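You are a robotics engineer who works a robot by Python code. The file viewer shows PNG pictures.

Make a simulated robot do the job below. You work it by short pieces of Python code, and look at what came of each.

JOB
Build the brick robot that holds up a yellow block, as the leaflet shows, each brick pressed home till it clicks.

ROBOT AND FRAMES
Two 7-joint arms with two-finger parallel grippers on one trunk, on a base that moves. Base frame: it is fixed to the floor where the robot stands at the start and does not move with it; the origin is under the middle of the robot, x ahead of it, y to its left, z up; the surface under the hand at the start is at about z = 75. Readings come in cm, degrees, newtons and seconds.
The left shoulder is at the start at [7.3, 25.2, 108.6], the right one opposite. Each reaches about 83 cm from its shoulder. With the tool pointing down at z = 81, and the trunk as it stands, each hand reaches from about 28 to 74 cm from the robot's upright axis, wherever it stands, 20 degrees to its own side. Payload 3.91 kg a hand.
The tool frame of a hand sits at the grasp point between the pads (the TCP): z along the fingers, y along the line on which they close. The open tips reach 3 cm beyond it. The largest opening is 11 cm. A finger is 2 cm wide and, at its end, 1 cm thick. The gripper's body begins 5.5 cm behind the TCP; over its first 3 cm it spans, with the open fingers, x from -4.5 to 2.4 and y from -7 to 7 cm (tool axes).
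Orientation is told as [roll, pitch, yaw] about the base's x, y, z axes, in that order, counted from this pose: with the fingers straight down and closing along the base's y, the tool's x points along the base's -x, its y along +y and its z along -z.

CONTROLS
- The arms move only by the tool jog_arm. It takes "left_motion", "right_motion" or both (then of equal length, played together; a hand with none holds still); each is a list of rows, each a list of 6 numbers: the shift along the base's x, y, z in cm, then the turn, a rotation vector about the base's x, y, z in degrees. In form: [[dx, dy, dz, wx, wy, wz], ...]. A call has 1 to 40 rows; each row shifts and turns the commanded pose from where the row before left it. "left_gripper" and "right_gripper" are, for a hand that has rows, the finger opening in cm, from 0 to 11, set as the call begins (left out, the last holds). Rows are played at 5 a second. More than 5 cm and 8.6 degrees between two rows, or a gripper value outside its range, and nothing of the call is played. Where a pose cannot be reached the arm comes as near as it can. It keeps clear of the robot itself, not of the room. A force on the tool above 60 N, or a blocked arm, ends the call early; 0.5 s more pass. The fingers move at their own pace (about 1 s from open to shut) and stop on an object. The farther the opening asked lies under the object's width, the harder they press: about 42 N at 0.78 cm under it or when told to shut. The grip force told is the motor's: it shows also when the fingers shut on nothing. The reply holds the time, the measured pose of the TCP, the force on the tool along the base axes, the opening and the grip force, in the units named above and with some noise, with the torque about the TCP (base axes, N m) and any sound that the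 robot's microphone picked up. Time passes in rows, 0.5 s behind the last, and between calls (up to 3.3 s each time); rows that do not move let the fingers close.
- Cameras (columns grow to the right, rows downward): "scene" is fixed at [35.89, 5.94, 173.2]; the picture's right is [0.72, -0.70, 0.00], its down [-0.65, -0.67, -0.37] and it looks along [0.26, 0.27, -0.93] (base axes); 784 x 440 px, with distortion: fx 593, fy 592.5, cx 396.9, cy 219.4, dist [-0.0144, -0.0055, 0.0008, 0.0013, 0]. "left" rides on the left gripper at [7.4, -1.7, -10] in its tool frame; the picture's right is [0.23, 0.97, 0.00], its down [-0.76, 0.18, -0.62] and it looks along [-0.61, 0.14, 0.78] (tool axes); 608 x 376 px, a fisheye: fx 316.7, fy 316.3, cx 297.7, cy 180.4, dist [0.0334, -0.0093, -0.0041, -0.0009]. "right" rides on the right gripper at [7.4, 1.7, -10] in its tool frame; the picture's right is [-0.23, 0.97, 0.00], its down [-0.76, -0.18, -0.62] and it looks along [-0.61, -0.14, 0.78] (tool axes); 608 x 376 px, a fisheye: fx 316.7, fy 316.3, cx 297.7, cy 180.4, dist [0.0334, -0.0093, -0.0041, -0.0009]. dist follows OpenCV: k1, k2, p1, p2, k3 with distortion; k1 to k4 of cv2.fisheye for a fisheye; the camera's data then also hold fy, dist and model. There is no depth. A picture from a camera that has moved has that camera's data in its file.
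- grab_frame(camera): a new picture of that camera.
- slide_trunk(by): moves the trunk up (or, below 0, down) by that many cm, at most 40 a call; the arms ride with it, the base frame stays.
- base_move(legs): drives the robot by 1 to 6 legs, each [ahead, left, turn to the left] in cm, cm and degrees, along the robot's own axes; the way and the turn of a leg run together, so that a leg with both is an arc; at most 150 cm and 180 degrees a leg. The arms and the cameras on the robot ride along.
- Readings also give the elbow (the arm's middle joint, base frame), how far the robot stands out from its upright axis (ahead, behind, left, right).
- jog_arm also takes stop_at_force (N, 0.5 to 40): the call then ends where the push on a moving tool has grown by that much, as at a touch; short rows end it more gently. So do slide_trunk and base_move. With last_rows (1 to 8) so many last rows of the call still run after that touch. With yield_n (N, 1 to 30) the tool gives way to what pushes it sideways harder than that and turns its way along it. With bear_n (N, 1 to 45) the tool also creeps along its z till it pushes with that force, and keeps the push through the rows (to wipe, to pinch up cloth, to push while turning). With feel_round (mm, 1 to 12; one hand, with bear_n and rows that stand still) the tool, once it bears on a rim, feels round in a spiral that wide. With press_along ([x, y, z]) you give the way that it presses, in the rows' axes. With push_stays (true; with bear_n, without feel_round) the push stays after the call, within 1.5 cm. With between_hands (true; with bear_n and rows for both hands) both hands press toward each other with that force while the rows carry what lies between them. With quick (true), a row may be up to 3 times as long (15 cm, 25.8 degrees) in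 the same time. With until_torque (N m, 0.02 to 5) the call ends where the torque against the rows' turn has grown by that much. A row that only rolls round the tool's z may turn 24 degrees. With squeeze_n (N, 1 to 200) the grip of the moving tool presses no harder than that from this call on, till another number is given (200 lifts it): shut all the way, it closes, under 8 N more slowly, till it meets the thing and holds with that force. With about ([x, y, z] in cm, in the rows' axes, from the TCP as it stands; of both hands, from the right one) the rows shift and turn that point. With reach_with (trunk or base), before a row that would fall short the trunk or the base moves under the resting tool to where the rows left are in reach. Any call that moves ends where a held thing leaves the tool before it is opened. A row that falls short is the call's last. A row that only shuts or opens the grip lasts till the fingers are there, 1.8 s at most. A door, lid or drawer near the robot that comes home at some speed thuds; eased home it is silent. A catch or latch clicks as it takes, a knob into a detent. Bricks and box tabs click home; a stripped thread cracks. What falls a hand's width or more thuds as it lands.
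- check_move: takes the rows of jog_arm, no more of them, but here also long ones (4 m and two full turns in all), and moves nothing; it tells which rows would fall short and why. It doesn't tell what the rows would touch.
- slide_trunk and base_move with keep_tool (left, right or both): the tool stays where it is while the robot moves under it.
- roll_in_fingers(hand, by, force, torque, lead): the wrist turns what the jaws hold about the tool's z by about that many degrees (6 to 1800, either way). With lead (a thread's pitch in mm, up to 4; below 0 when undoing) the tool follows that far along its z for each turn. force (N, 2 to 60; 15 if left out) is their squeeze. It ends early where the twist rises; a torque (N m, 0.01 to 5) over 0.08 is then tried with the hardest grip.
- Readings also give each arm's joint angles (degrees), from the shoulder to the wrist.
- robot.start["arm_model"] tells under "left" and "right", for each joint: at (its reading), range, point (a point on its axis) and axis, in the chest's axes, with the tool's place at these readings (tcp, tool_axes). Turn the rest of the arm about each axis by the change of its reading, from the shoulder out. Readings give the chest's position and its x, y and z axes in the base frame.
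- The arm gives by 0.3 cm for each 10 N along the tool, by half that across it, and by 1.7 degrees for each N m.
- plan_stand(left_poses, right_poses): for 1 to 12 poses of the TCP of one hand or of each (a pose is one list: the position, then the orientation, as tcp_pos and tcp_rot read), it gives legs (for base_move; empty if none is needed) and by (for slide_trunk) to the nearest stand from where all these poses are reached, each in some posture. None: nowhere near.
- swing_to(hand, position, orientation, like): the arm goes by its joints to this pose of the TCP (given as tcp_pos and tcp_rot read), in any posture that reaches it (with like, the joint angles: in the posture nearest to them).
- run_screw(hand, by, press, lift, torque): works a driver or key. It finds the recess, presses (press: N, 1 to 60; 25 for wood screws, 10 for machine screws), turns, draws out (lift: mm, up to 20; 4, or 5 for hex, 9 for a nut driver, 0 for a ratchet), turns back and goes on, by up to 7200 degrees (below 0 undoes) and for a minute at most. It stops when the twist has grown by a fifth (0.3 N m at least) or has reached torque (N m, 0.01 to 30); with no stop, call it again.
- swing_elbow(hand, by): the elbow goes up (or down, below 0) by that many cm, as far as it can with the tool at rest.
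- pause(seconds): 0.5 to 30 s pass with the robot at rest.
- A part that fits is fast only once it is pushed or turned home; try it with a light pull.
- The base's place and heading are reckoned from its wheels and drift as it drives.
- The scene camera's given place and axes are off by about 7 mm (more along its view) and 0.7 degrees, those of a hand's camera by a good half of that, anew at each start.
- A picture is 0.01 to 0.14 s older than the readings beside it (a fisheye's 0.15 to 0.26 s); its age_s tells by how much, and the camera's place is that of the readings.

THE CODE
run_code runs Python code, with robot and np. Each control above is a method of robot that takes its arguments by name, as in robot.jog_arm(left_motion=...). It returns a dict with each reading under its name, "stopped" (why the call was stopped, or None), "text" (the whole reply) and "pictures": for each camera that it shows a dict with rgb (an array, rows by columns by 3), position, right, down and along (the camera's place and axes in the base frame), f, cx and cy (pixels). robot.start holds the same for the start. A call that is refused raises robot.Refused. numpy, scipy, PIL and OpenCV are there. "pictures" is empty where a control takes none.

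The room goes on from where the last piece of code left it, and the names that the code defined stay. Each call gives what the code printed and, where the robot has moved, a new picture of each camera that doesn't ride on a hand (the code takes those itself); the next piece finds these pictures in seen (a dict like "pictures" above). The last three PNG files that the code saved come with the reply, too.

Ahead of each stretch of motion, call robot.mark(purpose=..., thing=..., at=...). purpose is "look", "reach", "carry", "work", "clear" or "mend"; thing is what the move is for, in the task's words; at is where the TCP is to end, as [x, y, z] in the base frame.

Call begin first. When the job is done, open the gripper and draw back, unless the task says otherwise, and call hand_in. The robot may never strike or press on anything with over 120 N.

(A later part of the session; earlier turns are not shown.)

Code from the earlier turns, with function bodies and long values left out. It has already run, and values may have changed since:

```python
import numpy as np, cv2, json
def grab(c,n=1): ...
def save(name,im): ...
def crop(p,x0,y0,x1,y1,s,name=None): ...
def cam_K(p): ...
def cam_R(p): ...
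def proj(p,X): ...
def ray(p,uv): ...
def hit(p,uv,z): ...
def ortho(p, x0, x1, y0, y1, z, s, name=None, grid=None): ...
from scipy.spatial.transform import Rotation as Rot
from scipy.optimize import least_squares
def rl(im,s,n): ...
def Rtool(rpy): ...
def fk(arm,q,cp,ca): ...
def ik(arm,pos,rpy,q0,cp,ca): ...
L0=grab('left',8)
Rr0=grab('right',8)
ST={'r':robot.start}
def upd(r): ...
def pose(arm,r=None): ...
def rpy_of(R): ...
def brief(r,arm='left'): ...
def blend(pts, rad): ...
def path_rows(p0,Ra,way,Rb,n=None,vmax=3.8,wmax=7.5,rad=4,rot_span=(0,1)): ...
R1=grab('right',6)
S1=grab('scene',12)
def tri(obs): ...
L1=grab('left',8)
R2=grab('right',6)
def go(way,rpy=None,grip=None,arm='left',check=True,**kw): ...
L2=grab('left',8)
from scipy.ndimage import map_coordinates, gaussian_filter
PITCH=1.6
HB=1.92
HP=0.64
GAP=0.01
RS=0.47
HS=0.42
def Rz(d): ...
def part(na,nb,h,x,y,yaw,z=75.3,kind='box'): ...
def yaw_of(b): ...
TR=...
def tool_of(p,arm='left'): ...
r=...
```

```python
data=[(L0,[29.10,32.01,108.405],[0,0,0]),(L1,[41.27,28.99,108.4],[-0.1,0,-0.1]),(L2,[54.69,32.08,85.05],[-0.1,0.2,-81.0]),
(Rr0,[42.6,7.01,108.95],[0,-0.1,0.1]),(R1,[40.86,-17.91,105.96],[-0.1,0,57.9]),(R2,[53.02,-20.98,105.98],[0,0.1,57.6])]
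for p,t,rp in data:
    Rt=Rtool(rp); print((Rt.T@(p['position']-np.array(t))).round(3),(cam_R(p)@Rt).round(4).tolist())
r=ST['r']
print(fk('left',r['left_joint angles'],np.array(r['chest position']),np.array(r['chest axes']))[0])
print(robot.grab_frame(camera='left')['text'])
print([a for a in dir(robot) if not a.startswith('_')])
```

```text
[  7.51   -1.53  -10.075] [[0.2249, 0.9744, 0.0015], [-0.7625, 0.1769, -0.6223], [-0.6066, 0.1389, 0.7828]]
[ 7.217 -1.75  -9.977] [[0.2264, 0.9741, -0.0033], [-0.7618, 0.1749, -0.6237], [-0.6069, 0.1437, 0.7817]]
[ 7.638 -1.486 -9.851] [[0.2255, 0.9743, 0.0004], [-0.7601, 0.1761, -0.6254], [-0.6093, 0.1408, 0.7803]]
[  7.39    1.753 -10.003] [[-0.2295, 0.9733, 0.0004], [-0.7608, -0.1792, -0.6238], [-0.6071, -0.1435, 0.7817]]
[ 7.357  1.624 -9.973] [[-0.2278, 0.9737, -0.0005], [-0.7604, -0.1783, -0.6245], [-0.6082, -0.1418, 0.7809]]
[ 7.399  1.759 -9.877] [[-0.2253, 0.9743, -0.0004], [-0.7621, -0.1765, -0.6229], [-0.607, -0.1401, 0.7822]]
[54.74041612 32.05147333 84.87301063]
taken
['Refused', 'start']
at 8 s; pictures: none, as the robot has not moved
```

```python
def nominal(arm):
    s=-1 if arm=='left' else 1
    c=np.array([7.4,1.7*s,-10.]); al=np.array([-0.6075,-s*0.1412,0.7817]); al/=np.linalg.norm(al)
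    ri=np.array([-s*0.2264,0.974,0]); ri-=al*(ri@al); ri/=np.linalg.norm(ri)
    return c,np.array([ri,np.cross(al,ri),al])
EXT={'left':np.zeros(6),'right':np.zeros(6)}
def setcam(p,ext=None,dpose=None):
    ext=EXT[p['arm']] if ext is None else ext
    c,Rc=nominal(p['arm']); c=c+ext[:3]; Rc=Rc@Rot.from_rotvec(ext[3:],degrees=True).as_matrix().T
    t,Rt=p['tcp'],p['Rt']
    if dpose is not None: t=t+dpose[:3]; Rt=Rot.from_rotvec(dpose[3:],degrees=True).as_matrix()@Rt
    q=dict(p); q['position']=t+Rt@c; M=Rc@Rt.T; q['right'],q['down'],q['along']=M; q['tcp_c'],q['Rt_c']=t,Rt
    return q
def tag(p,arm,t,rp,gap):
    p['arm']=arm; p['tcp']=np.array(t,float); p['Rt']=Rtool(rp); p['gap']=gap
    p['sm']=gaussian_filter(p['rgb'],(0.5,0.5,0)); return p
def shot(arm='left',n=6):
    r=ST['r']; return tag(grab(arm,n),arm,r[arm+'_tcp_pos'],r[arm+'_tcp_rot'],r[arm+'_finger_gap'])
tag(L1,'left',*data[1][1:],11.0); tag(L2,'left',*data[2][1:],4.46); tag(R2,'right',*data[5][1:],11.0)
def edges_local(b,step=0.2,bottom=True):
    A=b['na']*PITCH/2-GAP; B=b['nb']*PITCH/2-GAP; h=b['h']; P=[];T=[];K=[]
    def seg(a,c,k,m=0.22):
        a=np.array(a,float);c=np.array(c,float);l=np.linalg.norm(c-a)
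        if l<2*m+0.05: return
        for t in np.linspace(m/l,1-m/l,max(2,int((l-2*m)/step))): P.append(a+(c-a)*t);T.append((c-a)/l);K.append(k)
    if b['kind']=='round':
        for an in np.linspace(0,2*np.pi,30,endpoint=False):
            P.append([A*np.cos(an),A*np.sin(an),h]);T.append([-np.sin(an),np.cos(an),0]);K.append(0)
            if bottom: P.append([A*np.cos(an),A*np.sin(an),0]);T.append([-np.sin(an),np.cos(an),0]);K.append(2)
    elif b['kind']=='slope':  # studs on +b side
        lip=b.get('lip',0.35)
        seg([-A,B,h],[A,B,h],0); seg([-A,-B,lip],[A,-B,lip],0)
        for s in (-1,1):
            seg([s*A,B,h],[s*A,0,h],0); seg([s*A,0,h],[s*A,-B,lip],0); seg([s*A,B,0],[s*A,B,h],1)
            if bottom: seg([s*A,B,0],[s*A,-B,0],2); seg([-A,s*B,0],[A,s*B,0],2)
    else:
        C=[(-A,-B),(A,-B),(A,B),(-A,B)]
        for i in range(4):
            a,c=C[i],C[(i+1)%4]
            seg([*a,h],[*c,h],0); seg([*a,0],[*a,h],1)
            if bottom: seg([*a,0],[*c,0],2)
    return np.array(P),np.array(T),np.array(K)
def studs_local(b):
    S=[((i-(b['na']-1)/2)*PITCH,(j-(b['nb']-1)/2)*PITCH,b['h']) for i in range(b['na']) for j in range(b['nb'])]
    if b['kind']=='slope': S=[s for s in S if s[1]>0]
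    return np.array(S)
def box_hit(o,X,p,R,lo,hi):
    a=(o-p)@R; d=(X-o)@R
    with np.errstate(divide='ignore',invalid='ignore'):
        t0=(np.array(lo)-a)/d; t1=(np.array(hi)-a)/d
    tn=np.minimum(t0,t1).max(1); tf=np.maximum(t0,t1).min(1)
    return (tn<tf)&(tn<1)&(tf>0)
def cyl_hit(o,X,p,R,c,r,z0,z1):
    a=(o-p)@R-np.array([c[0],c[1],0]); d=(X-o)@R
    A=(d[:,:2]**2).sum(1); B=d[:,:2]@a[:2]; C=a[:2]@a[:2]-r*r; D=B*B-A*C; ok=D>0; s=np.sqrt(np.maximum(D,0))
    ta=(z0-a[2])/d[:,2]; tb=(z1-a[2])/d[:,2]
    tn=np.maximum((-B-s)/A,np.minimum(ta,tb)); tf=np.minimum((-B+s)/A,np.maximum(ta,tb))
    return ok&(tn<tf)&(tn<1)&(tf>0)
def hand_hides(q,X):
    o=q['position']; t,Rt=q['tcp_c'],q['Rt_c']; g=q['gap']/2; h=np.zeros(len(X),bool)
    for s in (-1,1):
        for (xw,y0,y1,z0,z1) in ((1.15,g-0.2,g+1.15,-6,3.15),(1.3,g-0.2,g+1.7,-6,0.3)):
            lo=[-xw,min(s*y0,s*y1),z0]; hi=[xw,max(s*y0,s*y1),z1]
            h|=box_hit(o,X,t,Rt,lo,hi)
    h|=box_hit(o,X,t,Rt,[-5,-8,-9],[2.7,8,-4.9])
    return h
def visible(q,X,own,parts):
    o=q['position']; hid=hand_hides(q,X) if 'tcp_c' in q else np.zeros(len(X),bool)
    for b in parts:
        A=b['na']*PITCH/2-GAP; B=b['nb']*PITCH/2-GAP; e=-0.012 if (b is own or b.get('grp') and b.get('grp')==own.get('grp')) else 0.12
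        if not box_hit(o,X,b['p'],b['R'],[-A-.2,-B-.2,-.2],[A+.2,B+.2,b['h']+HS+.2]).any(): continue
        if b['kind']=='round': hid|=cyl_hit(o,X,b['p'],b['R'],(0,0),A+e,-e,b['h']+e)
        elif b['kind']=='slope':
            hid|=box_hit(o,X,b['p'],b['R'],[-A-e,-e,-e],[A+e,B+e,b['h']+e])
            for k in range(4): hid|=box_hit(o,X,b['p'],b['R'],[-A-e,-B*(k+1)/4-e,-e],[A+e,0,b['h']-(k+1)*0.39+e])
        else: hid|=box_hit(o,X,b['p'],b['R'],[-A-e,-B-e,-e],[A+e,B+e,b['h']+e])
        for s in studs_local(b): hid|=cyl_hit(o,X,b['p'],b['R'],s,RS+0.08,b['h']+0.03,b['h']+HS+0.08)
    uv=proj(q,X); H_,W_=q['rgb'].shape[:2]
    return ~hid&(uv[:,0]>4)&(uv[:,0]<W_-5)&(uv[:,1]>4)&(uv[:,1]<H_-5)
def measure(q,b,parts,rng=3.0,bottom=True,thr=3.0):
    Pl,Tl,K=edges_local(b,bottom=bottom); X=b['p']+Pl@b['R'].T; T=Tl@b['R'].T
    v=visible(q,X,b,parts); Pl,X,T,K=Pl[v],X[v],T[v],K[v]
    if len(X)==0: return None
    uv=proj(q,X); tg=proj(q,X+T*0.01)-uv; ln=np.linalg.norm(tg,axis=1); tg/=ln[:,None]; n=np.c_[-tg[:,1],tg[:,0]]
    ss=np.arange(-rng-0.75,rng+0.76,0.25); prof=0
    for a in (-1,0,1):
        G=uv[:,None]+n[:,None]*ss[None,:,None]+tg[:,None]*a
        prof=prof+np.stack([map_coordinates(q['sm'][...,c],[G[...,1],G[...,0]],order=1,mode='nearest') for c in range(3)],-1)/3
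    g=np.linalg.norm(prof[:,4:]-prof[:,:-4],axis=-1); s2=ss[2:-2]
    pk=np.zeros_like(g,bool); pk[:,1:-1]=(g[:,1:-1]>=g[:,:-2])&(g[:,1:-1]>g[:,2:])
    sc=g*pk*np.exp(-0.5*(s2/(rng*0.8))**2); i=sc.argmax(1); ar=np.arange(len(i)); ok=(sc.max(1)>0)&(g[ar,i]>thr)&(ln>0.03)
    i=np.clip(i,1,g.shape[1]-2); y0,y1,y2=g[ar,i-1],g[ar,i],g[ar,i+1]
    off=s2[i]+0.25*np.clip(0.5*(y0-y2)/(y0-2*y1+y2-1e-9),-1,1)
    w=np.minimum(1,y1/14)*np.where(K==2,0.4,1.0)
    if ok.sum()==0: return None
    return dict(Pl=Pl[ok],uv=(uv+n*off[:,None])[ok],n=n[ok],w=w[ok],K=K[ok],off=off[ok])
def resid(q,b,m):
    return (((proj(q,b['p']+m['Pl']@b['R'].T)-m['uv'])*m['n']).sum(1))*m['w']
def overlay(q,parts,name,s=2.5,box=None,allparts=None,studs=True):
    x0,y0,x1,y1=box or (0,0,q['rgb'].shape[1],q['rgb'].shape[0])
    im=np.clip(crop(q,x0,y0,x1,y1,s),0,255).astype(np.uint8).copy()
    for b in parts:
        Pl,_,K=edges_local(b,step=0.15); X=b['p']+Pl@b['R'].T; v=visible(q,X,b,allparts or parts)
        pts=[(proj(q,X[v]),(0,255,0))]
        if studs:
            an=np.linspace(0,2*np.pi,10,endpoint=False); C=np.c_[RS*np.cos(an),RS*np.sin(an),0*an+HS+0.0]
            X=b['p']+(studs_local(b)[:,None]+C).reshape(-1,3)@b['R'].T
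            v=visible(q,X+[0,0,0.1],b,allparts or parts); pts.append((proj(q,X[v]),(255,0,255)))
        for U,col in pts:
            for u in U: cv2.circle(im,(int(((u[0]-x0+.5)*s-.5)*16),int(((u[1]-y0+.5)*s-.5)*16)),14,col,-1,cv2.LINE_AA,4)
    if name: save(name,im)
    return im
def moved(b,d,dz=0):
    c=dict(b); c['p']=b['p']+[d[0],d[1],dz]; c['R']=Rz(d[2])@b['R']; return c
def fit_part(q,b,parts,rngs=(7,5,3,2,2)):
    for rg in rngs:
        m=measure(q,b,parts,rg)
        if m is None or len(m['w'])<12: return None
        s=least_squares(lambda d:np.r_[resid(q,moved(b,d),m),d*[.3,.3,.03]],np.zeros(3),loss='soft_l1',f_scale=0.4)
        c=moved(b,s.x); b['p'],b['R']=c['p'],c['R']
    return np.sqrt(np.mean(s.fun[:-3]**2)),len(m['w'])
import copy
T1=copy.deepcopy(TR); T2=copy.deepcopy(TR)
q1,q2=setcam(L1),setcam(L2)
for k in TR:
    a=fit_part(q1,T1[k],list(T1.values()),(3,2,2,1.5)); b=fit_part(q2,T2[k],list(T2.values()),(10,8,5,3,2))
    print(k,T1[k]['p'].round(2),round(yaw_of(T1[k]),1),a and np.round(a,2),'|',b and (T2[k]['p'].round(2),round(yaw_of(T2[k]),1),np.round(b,2)))
overlay(q1,list(T1.values()),'o1.png',5,(220,40,500,210),studs=False); overlay(q2,list(T2.values()),'o2.png',4,(140,0,550,230));
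```

```text
redA [54.65 32.08 75.3 ] 9.0 [ 0.28 87.  ] | (array([54.34, 32.26, 75.3 ]), np.float64(7.9), array([  0.23, 120.  ]))
redB [65.64 29.95 75.3 ] 4.8 [ 0.39 93.  ] | (array([65.36, 30.15, 75.3 ]), np.float64(3.7), array([ 0.4, 75. ]))
wh_b [65.17 35.9  75.3 ] 6.3 [ 0.29 90.  ] | (array([64.94, 36.14, 75.3 ]), np.float64(3.8), array([ 0.47, 84.  ]))
gr_b1 [64.95 41.48 75.3 ] 6.1 [ 0.42 92.  ] | (array([64.76, 41.79, 75.3 ]), np.float64(5.9), array([ 0.2, 61. ]))
gr_b2 [64.44 46.66 75.3 ] 2.1 [ 0.36 88.  ] | None
blk26 [63.64 54.94 75.3 ] 4.5 [ 0.48 39.  ] | None
orange [58.47 51.54 75.3 ] 6.1 [  0.53 120.  ] | None
blue2 [58.71 40.46 75.3 ] -4.5 [ 0.39 35.  ] | None
redr [59.06 37.09 75.3 ] 2.2 [ 0.42 41.  ] | (array([58.9 , 37.37, 75.3 ]), np.float64(110.9), array([ 0.38, 46.  ]))
blue1 [59.01 33.1  75.3 ] -41.9 [ 0.33 39.  ] | (array([58.78, 33.3 , 75.3 ]), np.float64(58.2), array([ 0.35, 42.  ]))
w24a [60.38 27.15 75.3 ] 1.4 [  0.22 113.  ] | (array([60.78, 25.91, 75.3 ]), np.float64(0.7), array([ 0.47, 48.  ]))
teal [52.79 57.51 75.3 ] 0.9 [ 0.43 86.  ] | None
w24b [53.08 50.53 75.3 ] 4.4 [  0.29 105.  ] | None
blk22 [53.92 43.72 75.3 ] 5.8 [ 0.41 79.  ] | None
slope [54.29 38.25 75.3 ] 7.1 [ 0.39 83.  ] | (array([53.99, 38.49, 75.3 ]), np.float64(5.7), array([ 0.15, 21.  ]))
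gr_d [54.56 25.68 75.3 ] -34.8 [ 0.36 84.  ] | (array([54.19, 25.78, 75.3 ]), np.float64(-33.7), array([ 0.24, 56.  ]))
teal24 [47.53 55.6  75.3 ] 1.6 [  0.39 121.  ] | None
yellow [48.07 48.67 75.3 ] 2.9 [ 0.34 95.  ] | None
wh_f2 [48.68 43.37 75.3 ] 1.3 [ 0.36 90.  ] | None
gr_f [48.7  38.03 75.3 ] 1.5 [ 0.4 71. ] | None
wh_f1 [48.95 26.25 75.3 ] 8.1 [ 0.34 78.  ] | (array([48.49, 26.35, 75.3 ]), np.float64(7.5), array([ 0.37, 58.  ]))
at 8 s; pictures: o1.png, o2.png
```

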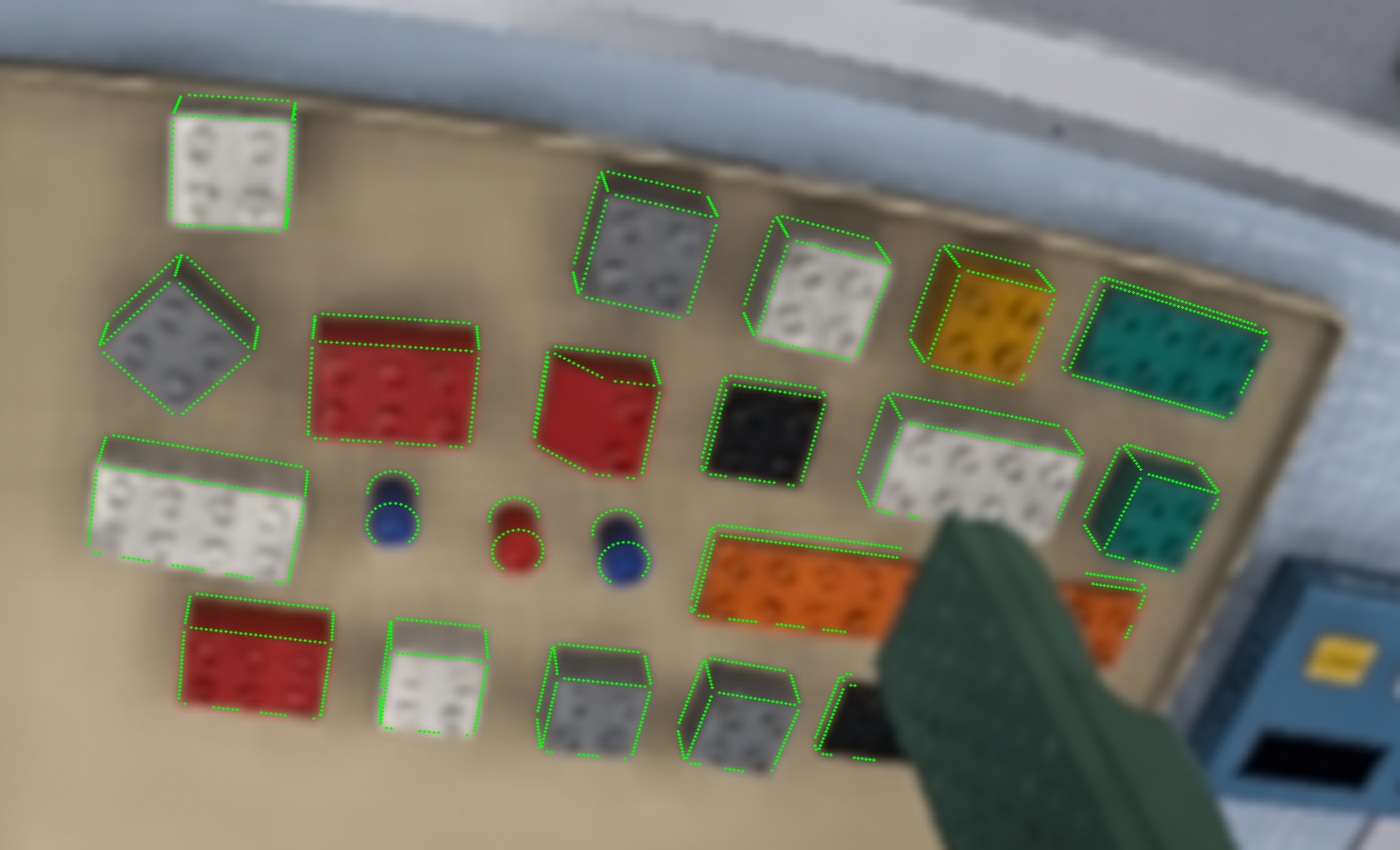

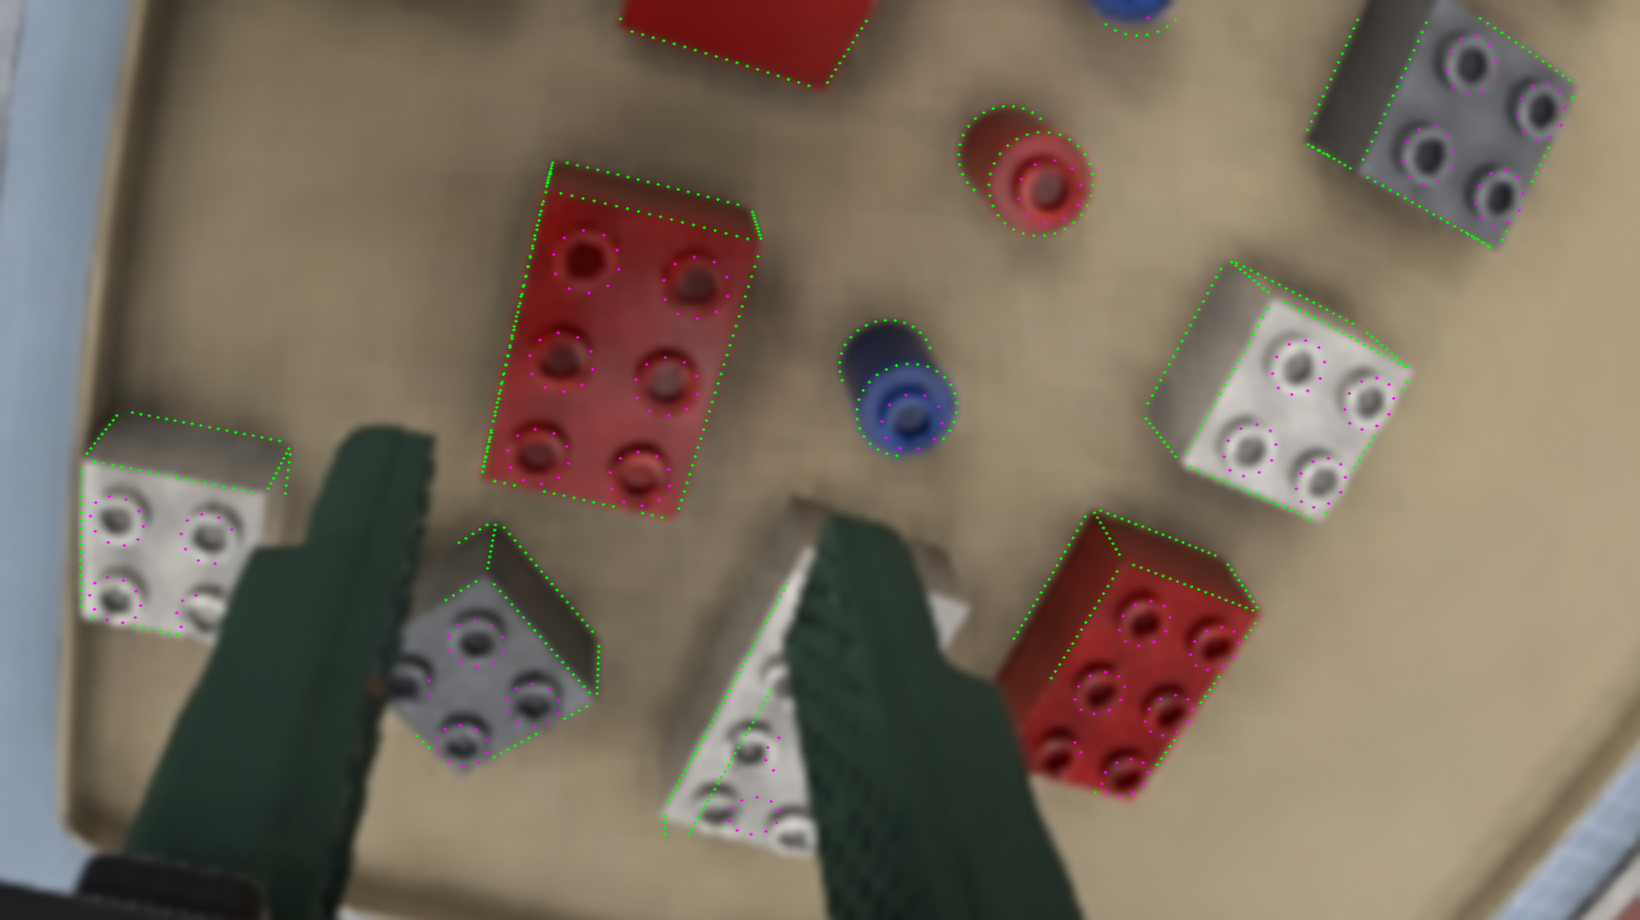

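```python
TR=copy.deepcopy(T1)
def bundle(views,objs,groups=None,rngs=(4,3,2,1.5),sig_pose=(0.04,0.08),zfree=True,extra=None,verbose=True,fix_ext=False):
    # views: list of (picture, [keys]); objs: dict of parts resting on the tray floor
    keys=sorted({k for _,ks in views for k in ks}); nv=len(views); dps=[v[0].get('dp',np.zeros(6)) for v in views]
    for rg in rngs:
        M=[]
        for vi,(p,ks) in enumerate(views):
            q=setcam(p,None,dps[vi])
            for k in ks:
                m=measure(q,objs[k],[objs[j] for j in p.get('present',objs.keys())],rg if np.isscalar(rg) else rg[vi])
                if m is not None: M.append((vi,k,m))
        def f(x):
            ext=x[:6]; dz=x[6]; qs=[setcam(views[i][0],ext,x[7+6*i:13+6*i]) for i in range(nv)]
            o=7+6*nv; B={k:moved(objs[k],x[o+3*i:o+3*i+3],dz) for i,k in enumerate(keys)}
            R=[resid(qs[vi],B[k],m)*0.7 for vi,k,m in M]
            pri=[ext/np.array([.3,.3,.3,.4,.4,.4])*0.4,(x[7:o].reshape(-1,6)/np.repeat(sig_pose,3)).ravel()*0.6,x[o:]*0.05,[dz*0.1]]
            return np.concatenate(R+pri)
        x0=np.r_[EXT['left'],0,np.concatenate(dps),np.zeros(3*len(keys))]
        s=least_squares(f,x0,loss='soft_l1',f_scale=0.5,max_nfev=15); x=s.x
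        EXT['left']=x[:6].copy(); dps=[x[7+6*i:13+6*i].copy() for i in range(nv)]; o=7+6*nv
        for k in objs:
            d=x[o+3*keys.index(k):o+3*keys.index(k)+3] if k in keys else np.zeros(3)
            c=moved(objs[k],d,x[6]); objs[k]['p'],objs[k]['R']=c['p'],c['R']
    for (p,_),d in zip(views,dps): p['dp']=d
    cov=np.linalg.pinv(s.jac.T@s.jac)*0.16
    if verbose: print('ext',EXT['left'].round(3),'sd',np.sqrt(np.diag(cov))[:7].round(3),'z',objs[keys[0]]['p'][2].round(3),'rms',np.sqrt(np.mean(s.fun**2)).round(3)); print(np.round(dps,3))
EXT['left']=np.array([-0.1,0.25,0,0,0,0.])
k2=['redA','redB','wh_b','gr_b1','redr','blue1','gr_d','wh_f1','slope']
bundle([(L1,list(TR)),(L2,k2)],TR,rngs=[(3,7),(2,5),(2,3),(1.5,2),(1.5,2)])
for k in k2: print(k,TR[k]['p'].round(2),round(yaw_of(TR[k]),1))
def finger_overlay(q,im,s,box):
    g=q['gap']/2
    for sg in (-1,1):
        for a,c in (([1,sg*g,3],[-1,sg*g,3]),([1,sg*g,3],[1,sg*g,-5]),([-1,sg*g,3],[-1,sg*g,-5]),([1,sg*g,3],[1,sg*(g+1),3])):
            X=np.linspace(a,c,25)@q['Rt_c'].T+q['tcp_c']
            for u in proj(q,X): cv2.circle(im,(int(((u[0]-box[0]+.5)*s-.5)*16),int(((u[1]-box[1]+.5)*s-.5)*16)),14,(255,255,0),-1,cv2.LINE_AA,4)
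    return im
q2=setcam(L2,None,L2['dp']); bx=(140,0,550,270)
save('o2.png',finger_overlay(q2,overlay(q2,list(TR.values()),None,4,bx),4,bx))
q1=setcam(L1,None,L1['dp']); bx=(60,70,520,280)
save('o1.png',finger_overlay(q1,overlay(q1,[],None,3.5,bx),3.5,bx))
```

```text
ext [ 0.262  0.132 -0.    -0.409 -0.095 -0.088] sd [0.073 0.119 0.299 0.093 0.107 0.376 0.326] z 75.273 rms 0.262
[[-0.001 -0.001  0.109 -0.008 -0.017 -0.007]
 [ 0.002  0.001 -0.109  0.016 -0.01   0.008]]
redA [54.57 32.56 75.27] 8.0
redB [65.61 30.44 75.27] 4.3
wh_b [65.18 36.43 75.27] 4.0
gr_b1 [64.99 42.08 75.27] 6.0
redr [59.11 37.66 75.27] 2.4
blue1 [59.   33.59 75.27] -40.8
gr_d [54.42 26.1  75.27] -33.9
wh_f1 [48.78 26.69 75.27] 7.7
slope [54.21 38.77 75.27] 6.1
at 8 s; pictures: o2.png, o1.png
```

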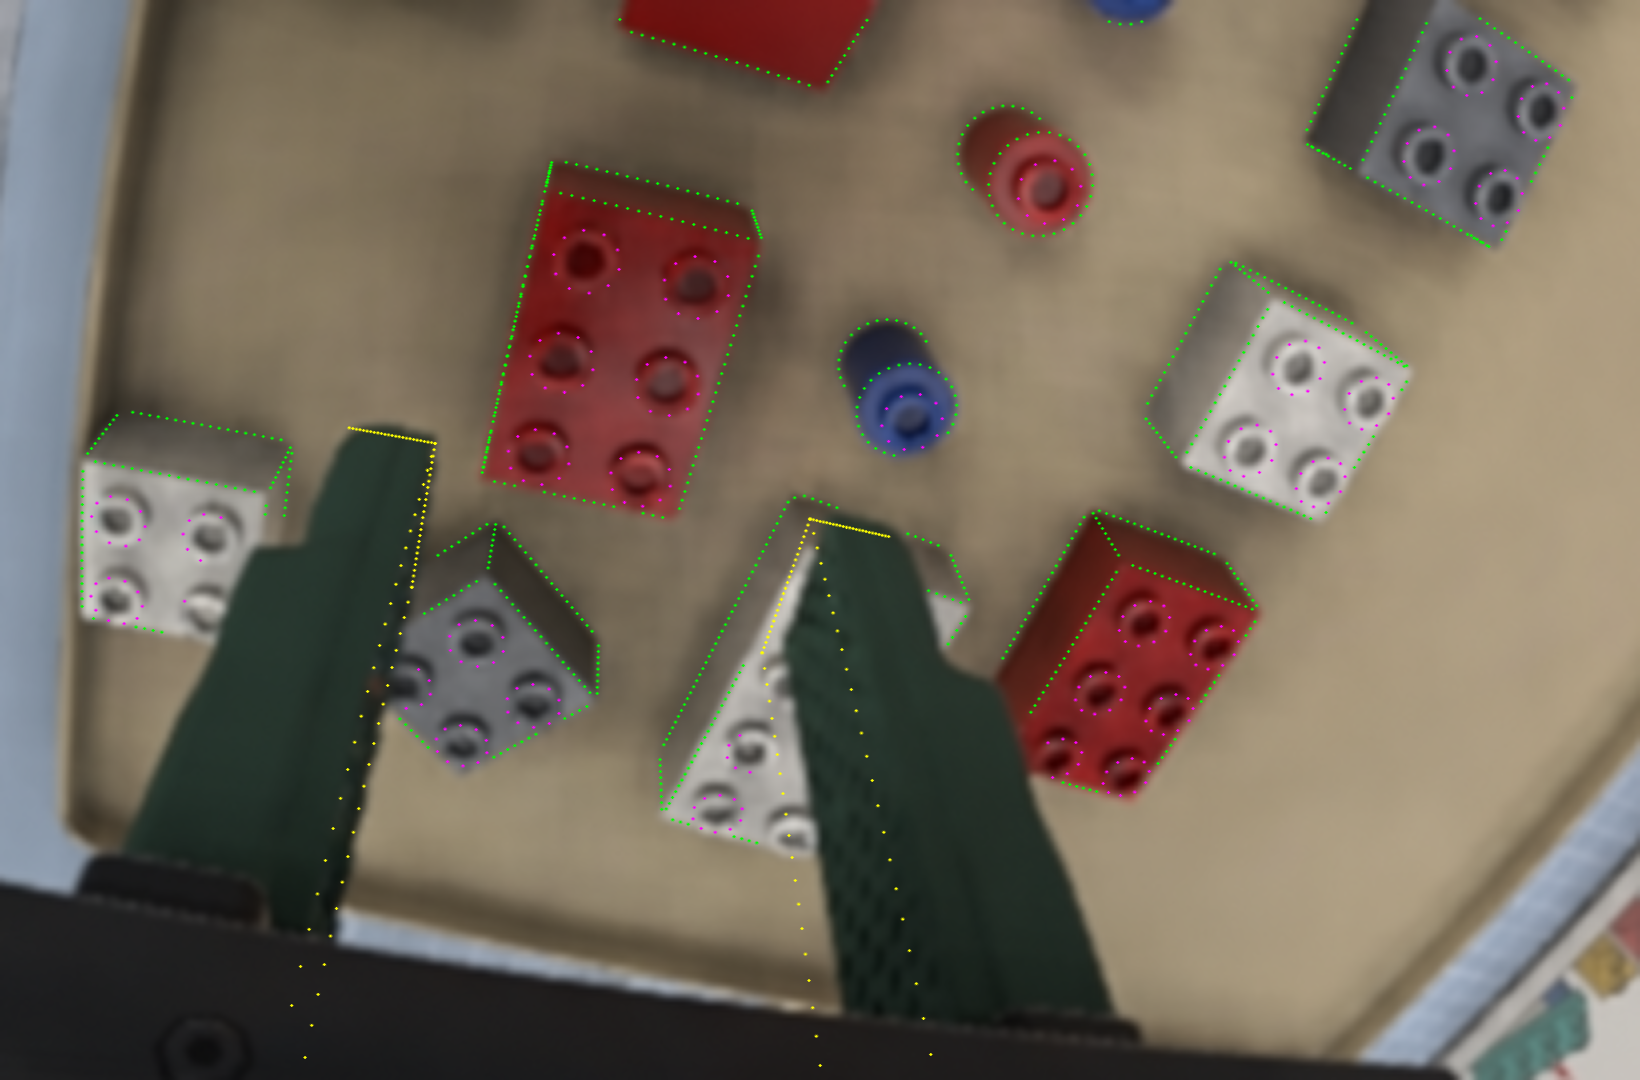

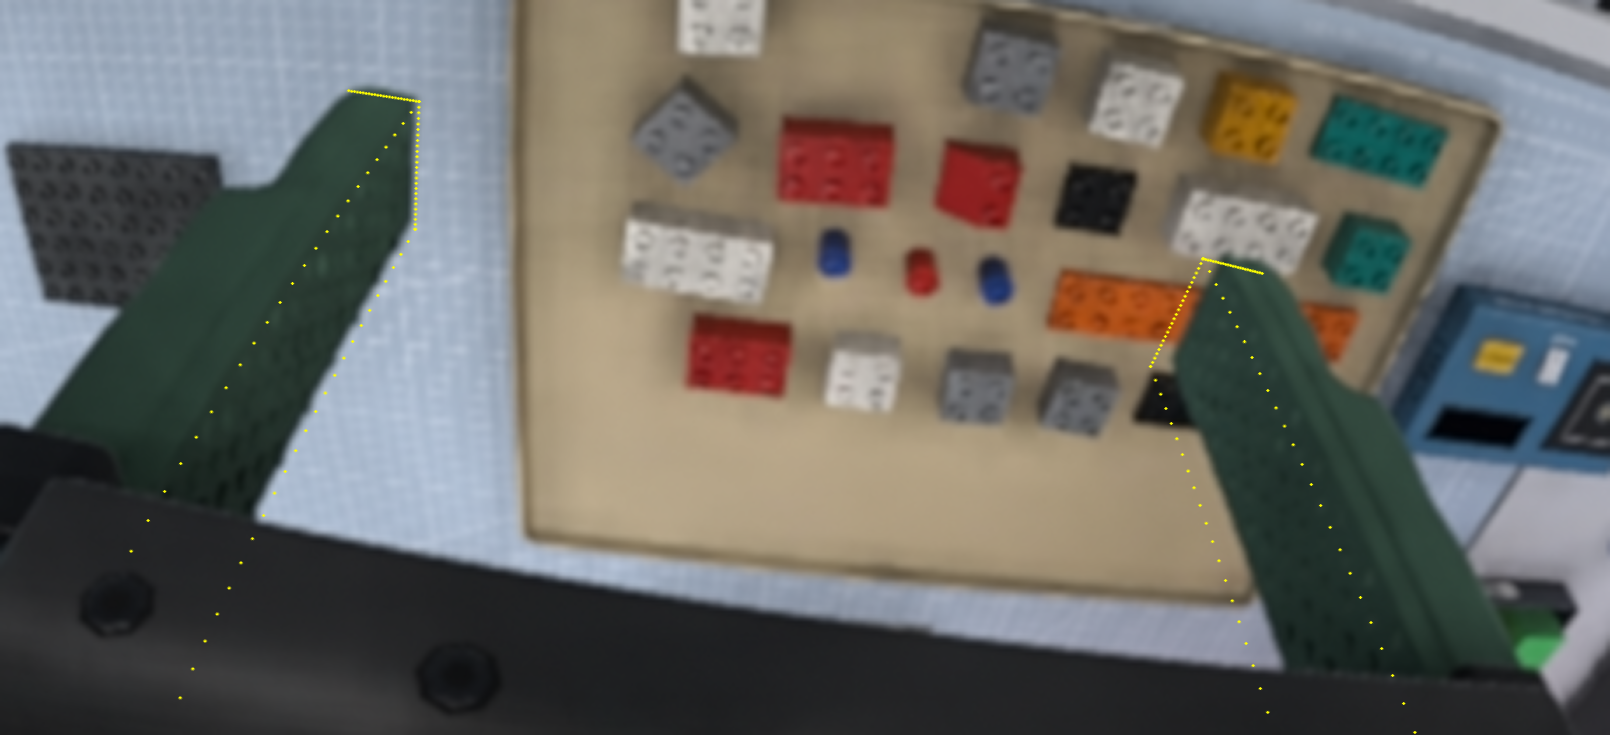

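```python
def search(q,X,T,rng):
    uv=proj(q,X); tg=proj(q,X+T*0.01)-uv; tg/=np.linalg.norm(tg,axis=1)[:,None]; n=np.c_[-tg[:,1],tg[:,0]]
    ss=np.arange(-rng-0.75,rng+0.76,0.25); G=uv[:,None]+n[:,None]*ss[None,:,None]
    prof=np.stack([map_coordinates(q['sm'][...,c],[G[...,1],G[...,0]],order=1,mode='nearest') for c in range(3)],-1)
    g=np.linalg.norm(prof[:,4:]-prof[:,:-4],axis=-1); s2=ss[2:-2]; i=np.clip(g.argmax(1),1,g.shape[1]-2); ar=np.arange(len(i))
    y0,y1,y2=g[ar,i-1],g[ar,i],g[ar,i+1]; off=s2[i]+0.25*np.clip(0.5*(y0-y2)/(y0-2*y1+y2-1e-9),-1,1)
    return uv+n*off[:,None],n,y1
def fing_pts(g,fp):
    de,w,zt,sl=fp; P=[];T=[]
    for sg in (-1,1):
        for z in np.linspace(-2.5,2.5,16): P.append([-w,sg*(g/2+de+sl*(z-3)),z]);T.append([0,0,1])
        for x in np.linspace(-.75,.75,8): P.append([x,sg*(g/2+de),zt]);T.append([1,0,0])
        for y in np.linspace(.2,.55,4): P.append([w,sg*(g/2+de+y),zt]);T.append([0,1,0])
    return np.array(P),np.array(T,float)
FP=np.array([0.1,1.0,3.0,0.0]); FM=[]
ext=EXT['left'].copy()
for it,rg in enumerate((6,3,2)):
    FM=[]
    for p in (L1,L2):
        q=setcam(p,ext); P,T=fing_pts(p['gap'],FP); uv,n,g=search(q,q['tcp_c']+P@q['Rt_c'].T,T@q['Rt_c'].T,rg); FM.append((p,uv,n,np.minimum(1,g/15)))
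    def fres(ext,fp):
        R=[]
        for p,uv,n,w in FM:
            q=setcam(p,ext); P,T=fing_pts(p['gap'],fp); R.append(((proj(q,q['tcp_c']+P@q['Rt_c'].T)-uv)*n).sum(1)*w)
        return np.concatenate(R)
    s=least_squares(lambda x:np.r_[fres(x[:6],x[6:]),(x[:6]-EXT['left'])/np.array([.1,.15,.3,.15,.15,.4])*.4,(x[6:]-[0.05,1,3,0])/np.array([.2,.05,.05,.02])*.4],np.r_[ext,FP],loss='soft_l1',f_scale=.5)
    ext,FP=s.x[:6],s.x[6:]; print(ext.round(3),FP.round(3),np.sqrt(np.mean(fres(ext,FP)**2)).round(2))
print(fres(ext,FP).round(1).reshape(4,-1))
```

```text
[-0.062  0.     0.299 -0.671 -0.045 -0.041] [ 0.026  0.969  2.994 -0.003] 1.76
[-0.045  0.014  0.274 -0.634 -0.099 -0.002] [ 3.100e-02  9.610e-01  2.994e+00 -1.000e-03] 0.51
[-0.048  0.01   0.282 -0.652 -0.086  0.006] [ 2.900e-02  9.620e-01  2.994e+00 -2.000e-03] 0.41
[[ 0.6  0.3  0.   0.2  0.1  0.2  0.3 -0.4  0.3 -0.1  0.4 -0.1  0.1  0.5
  -0.1 -0.1  0.   0.   0.1  0.2  0.3  0.4 -0.2 -0.1 -0.8 -0.3 -0.1 -0. ]
 [-0.1  0.4  0.2  0.1  0.1 -0.   0.   0.  -0.   0.1  0.2 -0.4  2.3  1.
   0.5 -0.1 -0.  -0.1  0.3  0.1  0.6  0.3  0.   0.2 -0.4 -0.1  0.4  0.8]
 [-0.3  0.1 -0.4  0.1 -0.2 -0.2 -0.  -0.6  0.4  0.   0.8 -0.2 -0.2 -0.1
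  -0.3 -0.2 -0.2  0.1 -0.2 -0.4 -0.1 -0.1 -0.4  0.4 -0.3 -0.6 -0.1  0.3]
 [ 0.2  0.   0.1  0.1 -0.1 -0.1 -0.3  0.   0.  -0.6  0.2 -0.5 -0.3 -0.3
   1.8 -0.7 -0.4 -0.3 -0.2 -0.2 -0.2 -0.4 -0.2  0.5  0.1  0.5  0.1  0.5]]
at 8 s; pictures: none, as the robot has not moved
```

```python
def fres(ext,fp):
    R=[]
    for p,uv,n,w in FM:
        q=setcam(p,ext); P,T=fing_pts(p['gap'],fp); R.append(((proj(q,q['tcp_c']+P@q['Rt_c'].T)-uv)*n).sum(1)*w)
    return np.concatenate(R)
def resid2(q,b,m,e):
    A=b['na']*PITCH/2-GAP; B=b['nb']*PITCH/2-GAP
    Pl=m['Pl']*[1+e/A,1+e/B,1]
    return (((proj(q,b['p']+Pl@b['R'].T)-m['uv'])*m['n']).sum(1))*m['w']
SZ=[0.]
def bundle(views,objs,rngs=(2,1.5),sig_pose=(0.04,0.08)):
    global FP
    keys=sorted({k for _,ks in views for k in ks}); nv=len(views); dps=[v[0].get('dp',np.zeros(6)) for v in views]
    for rg in rngs:
        M=[]
        for vi,(p,ks) in enumerate(views):
            q=setcam(p,None,dps[vi])
            for k in ks:
                m=measure(q,objs[k],[objs[j] for j in p.get('present',objs.keys())],rg if np.isscalar(rg) else rg[vi])
                if m is not None: M.append((vi,k,m))
        def f(x):
            ext=x[:6]; dz=x[6]; qs=[setcam(views[i][0],ext,x[7+6*i:13+6*i]) for i in range(nv)]
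            o=7+6*nv; B={k:moved(objs[k],x[o+3*i:o+3*i+3],dz) for i,k in enumerate(keys)}
            R=[resid2(qs[vi],B[k],m,x[-1])*0.6 for vi,k,m in M]
            pri=[fres(ext,x[-5:-1])*0.6,(x[-5:-1]-[0.03,1,3,0])/np.array([.2,.05,.05,.01])*.4,ext/np.array([.3,.3,.3,.4,.4,.4])*0.4,(x[7:o].reshape(-1,6)/np.repeat(sig_pose,3)).ravel()*0.5,x[o:-5]*0.05,[dz*0.1]]
            return np.concatenate(R+pri)
        x0=np.r_[EXT['left'],0,np.concatenate(dps),np.zeros(3*len(keys)),FP,SZ[0]]
        s=least_squares(f,x0,loss='soft_l1',f_scale=0.5,max_nfev=15); x=s.x
        EXT['left']=x[:6].copy(); dps=[x[7+6*i:13+6*i].copy() for i in range(nv)]; o=7+6*nv; FP=x[-5:-1].copy(); SZ[0]=x[-1]
        for k in objs:
            d=x[o+3*keys.index(k):o+3*keys.index(k)+3] if k in keys else np.zeros(3)
            c=moved(objs[k],d,x[6]); objs[k]['p'],objs[k]['R']=c['p'],c['R']
    for (p,_),d in zip(views,dps): p['dp']=d
    cov=np.linalg.pinv(s.jac.T@s.jac)*0.16
    print('ext',EXT['left'].round(3),'sd',np.sqrt(np.diag(cov))[:7].round(3),'z',objs[keys[0]]['p'][2].round(3),'rms',np.sqrt(np.mean(s.fun**2)).round(3),'FP',FP.round(3),'size',round(SZ[0],3)); print(np.round(dps,3))
np.set_printoptions(suppress=True,linewidth=160)
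bundle([(L1,list(TR)),(L2,k2+['w24a'])],TR,rngs=[2,1.5,1.5])
for k in TR: print(k,TR[k]['p'].round(2),round(yaw_of(TR[k]),1))
```

```text
ext [-0.074  0.056  0.224 -0.493  0.113  0.111] sd [0.024 0.022 0.062 0.065 0.085 0.087 0.08 ] z 75.356 rms 0.217 FP [0.036 0.961 2.994 0.   ] size -0.024
[[-0.011 -0.014  0.016 -0.029  0.01  -0.045]
 [ 0.011  0.014 -0.016 -0.019  0.026  0.031]]
redA [54.5  32.37 75.36] 7.9
redB [65.4  30.24 75.36] 4.1
wh_b [64.99 36.16 75.36] 4.0
gr_b1 [64.83 41.74 75.36] 5.8
gr_b2 [64.33 46.88 75.36] 2.1
blk26 [63.55 55.15 75.36] 5.1
orange [58.43 51.79 75.36] 5.7
blue2 [58.62 40.73 75.36] -5.6
redr [59.01 37.38 75.36] 0.6
blue1 [58.88 33.39 75.36] -50.2
w24a [60.12 27.46 75.36] 1.2
teal [52.81 57.79 75.36] 0.6
w24b [53.04 50.79 75.36] 4.2
blk22 [53.85 43.99 75.36] 5.8
slope [54.18 38.51 75.36] 5.8
gr_d [54.34 26.01 75.36] -34.1
teal24 [47.56 55.89 75.36] 1.2
yellow [48.06 48.94 75.36] 2.8
wh_f2 [48.64 43.65 75.36] 1.1
gr_f [48.63 37.93 75.36] 2.9
wh_f1 [48.78 26.61 75.36] 7.2
at 8 s; pictures: none, as the robot has not moved
```

```python
r=go([[54.5,32.37,82],[54.5,32.37,79.1]],[0,0,-82.1],vmax=2.0,rot_span=(0,.6),stop_at_force=8)
L3=shot(); 
q=setcam(L3); b=copy.deepcopy(TR['redA']); print(fit_part(q,b,[b],(4,2,1.5)),b['p'].round(2),yaw_of(b))
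print('in tool',(q['Rt'].T@(b['p']-q['tcp'])).round(3))
overlay(q,[b],'o1.png',4,(140,0,450,250));
```

```text
t=10.5 stop=None tcp_pos=[54.58, 32.35, 78.93] tcp_rot=[0.1, -0.3, -82.0] ft_force=[-0.1, 0.3, -0.6] torque=[0.02, -0.01, 0.0] finger_gap=4.46 grip_force=0.0 {"left joints allow a turn about the tool's z of": [140.0, -200.0]}
None [54.53 32.31 75.36] 7.899505247293192
in tool [-0.016 -0.059  3.574]
at 10 s; pictures: scene, o1.png
```

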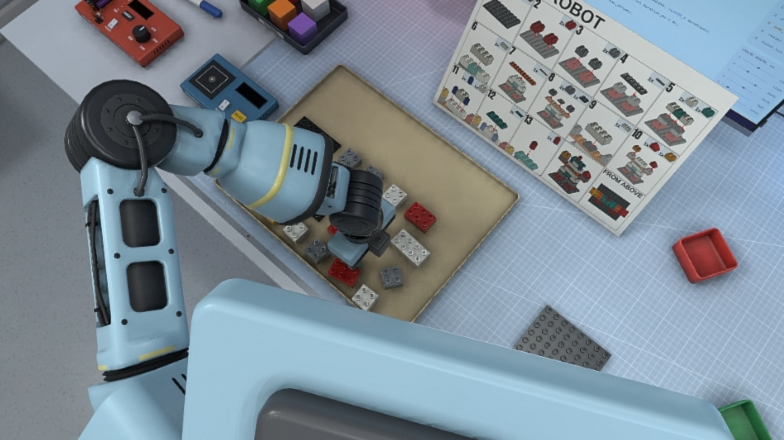

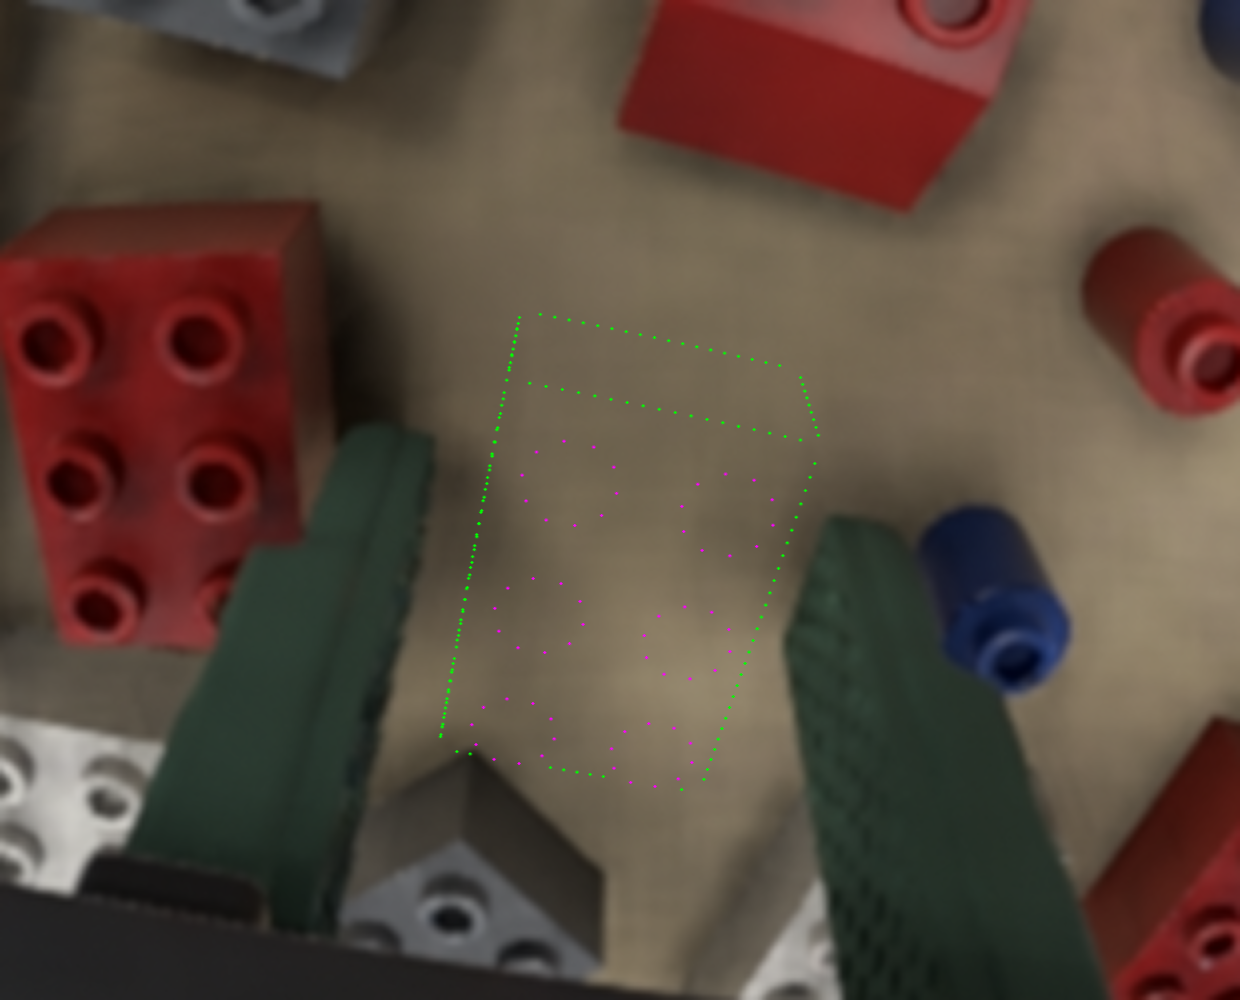

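```python
print(ST['r']['text'])
L3=shot(); q=setcam(L3)
print(hit(q,[(140+280/4,255/4),(140+5/4,258/4),(140+60/4,643/4)],77.28))
crop(L3,0,0,608,376,2.5,'l1.png')
S2=grab('scene',6); crop(S2,270,160,460,330,6,'s.png')
```

```text
time: 10.5
left_tcp_pos: [54.58, 32.35, 78.93]
left_tcp_rot: [0.1, -0.3, -82.0]
left_ft_force: [-0.1, 0.3, -0.6]
left_torque: [0.02, -0.01, 0.0]
left_finger_gap: 4.46
left_grip_force: 0.0
left_joint angles: [-24.8, 123.8, 24.8, 118.5, 91.1, -50.3, -30.7]
left_elbow: [37.47, 49.39, 117.46]
right_tcp_pos: [52.98, -20.97, 106.02]
right_tcp_rot: [0.0, 0.1, 57.6]
right_ft_force: [0.3, 0.5, -0.1]
right_torque: [-0.01, -0.02, 0.01]
right_finger_gap: 11.03
right_grip_force: 0.1
right_joint angles: [134.3, 43.5, -75.3, 118.1, -69.3, 106.0, -158.9]
right_elbow: [44.54, -49.21, 115.6]
left joints allow a turn about the tool's z of: [140.0, -200.0]
trunk travel left (down, up): [-35.0, 16.4]
robot x, y, heading: [12.24, -2.81, -0.2]
stands out: [48.2, 30.6, 60.3, 53.0]
chest position: [17.73, -3.05, 109.58]
chest axes: [[0.8595, -0.0029, -0.5112], [0.0033, 1.0, -0.0001], [0.5112, -0.0017, 0.8595]]
[[50.21938152 34.97073901 77.28      ]
 [47.50137688 34.17231205 77.28      ]
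 [48.65546693 29.65148206 77.28      ]]
at 10 s; pictures: l1.png, s.png
```

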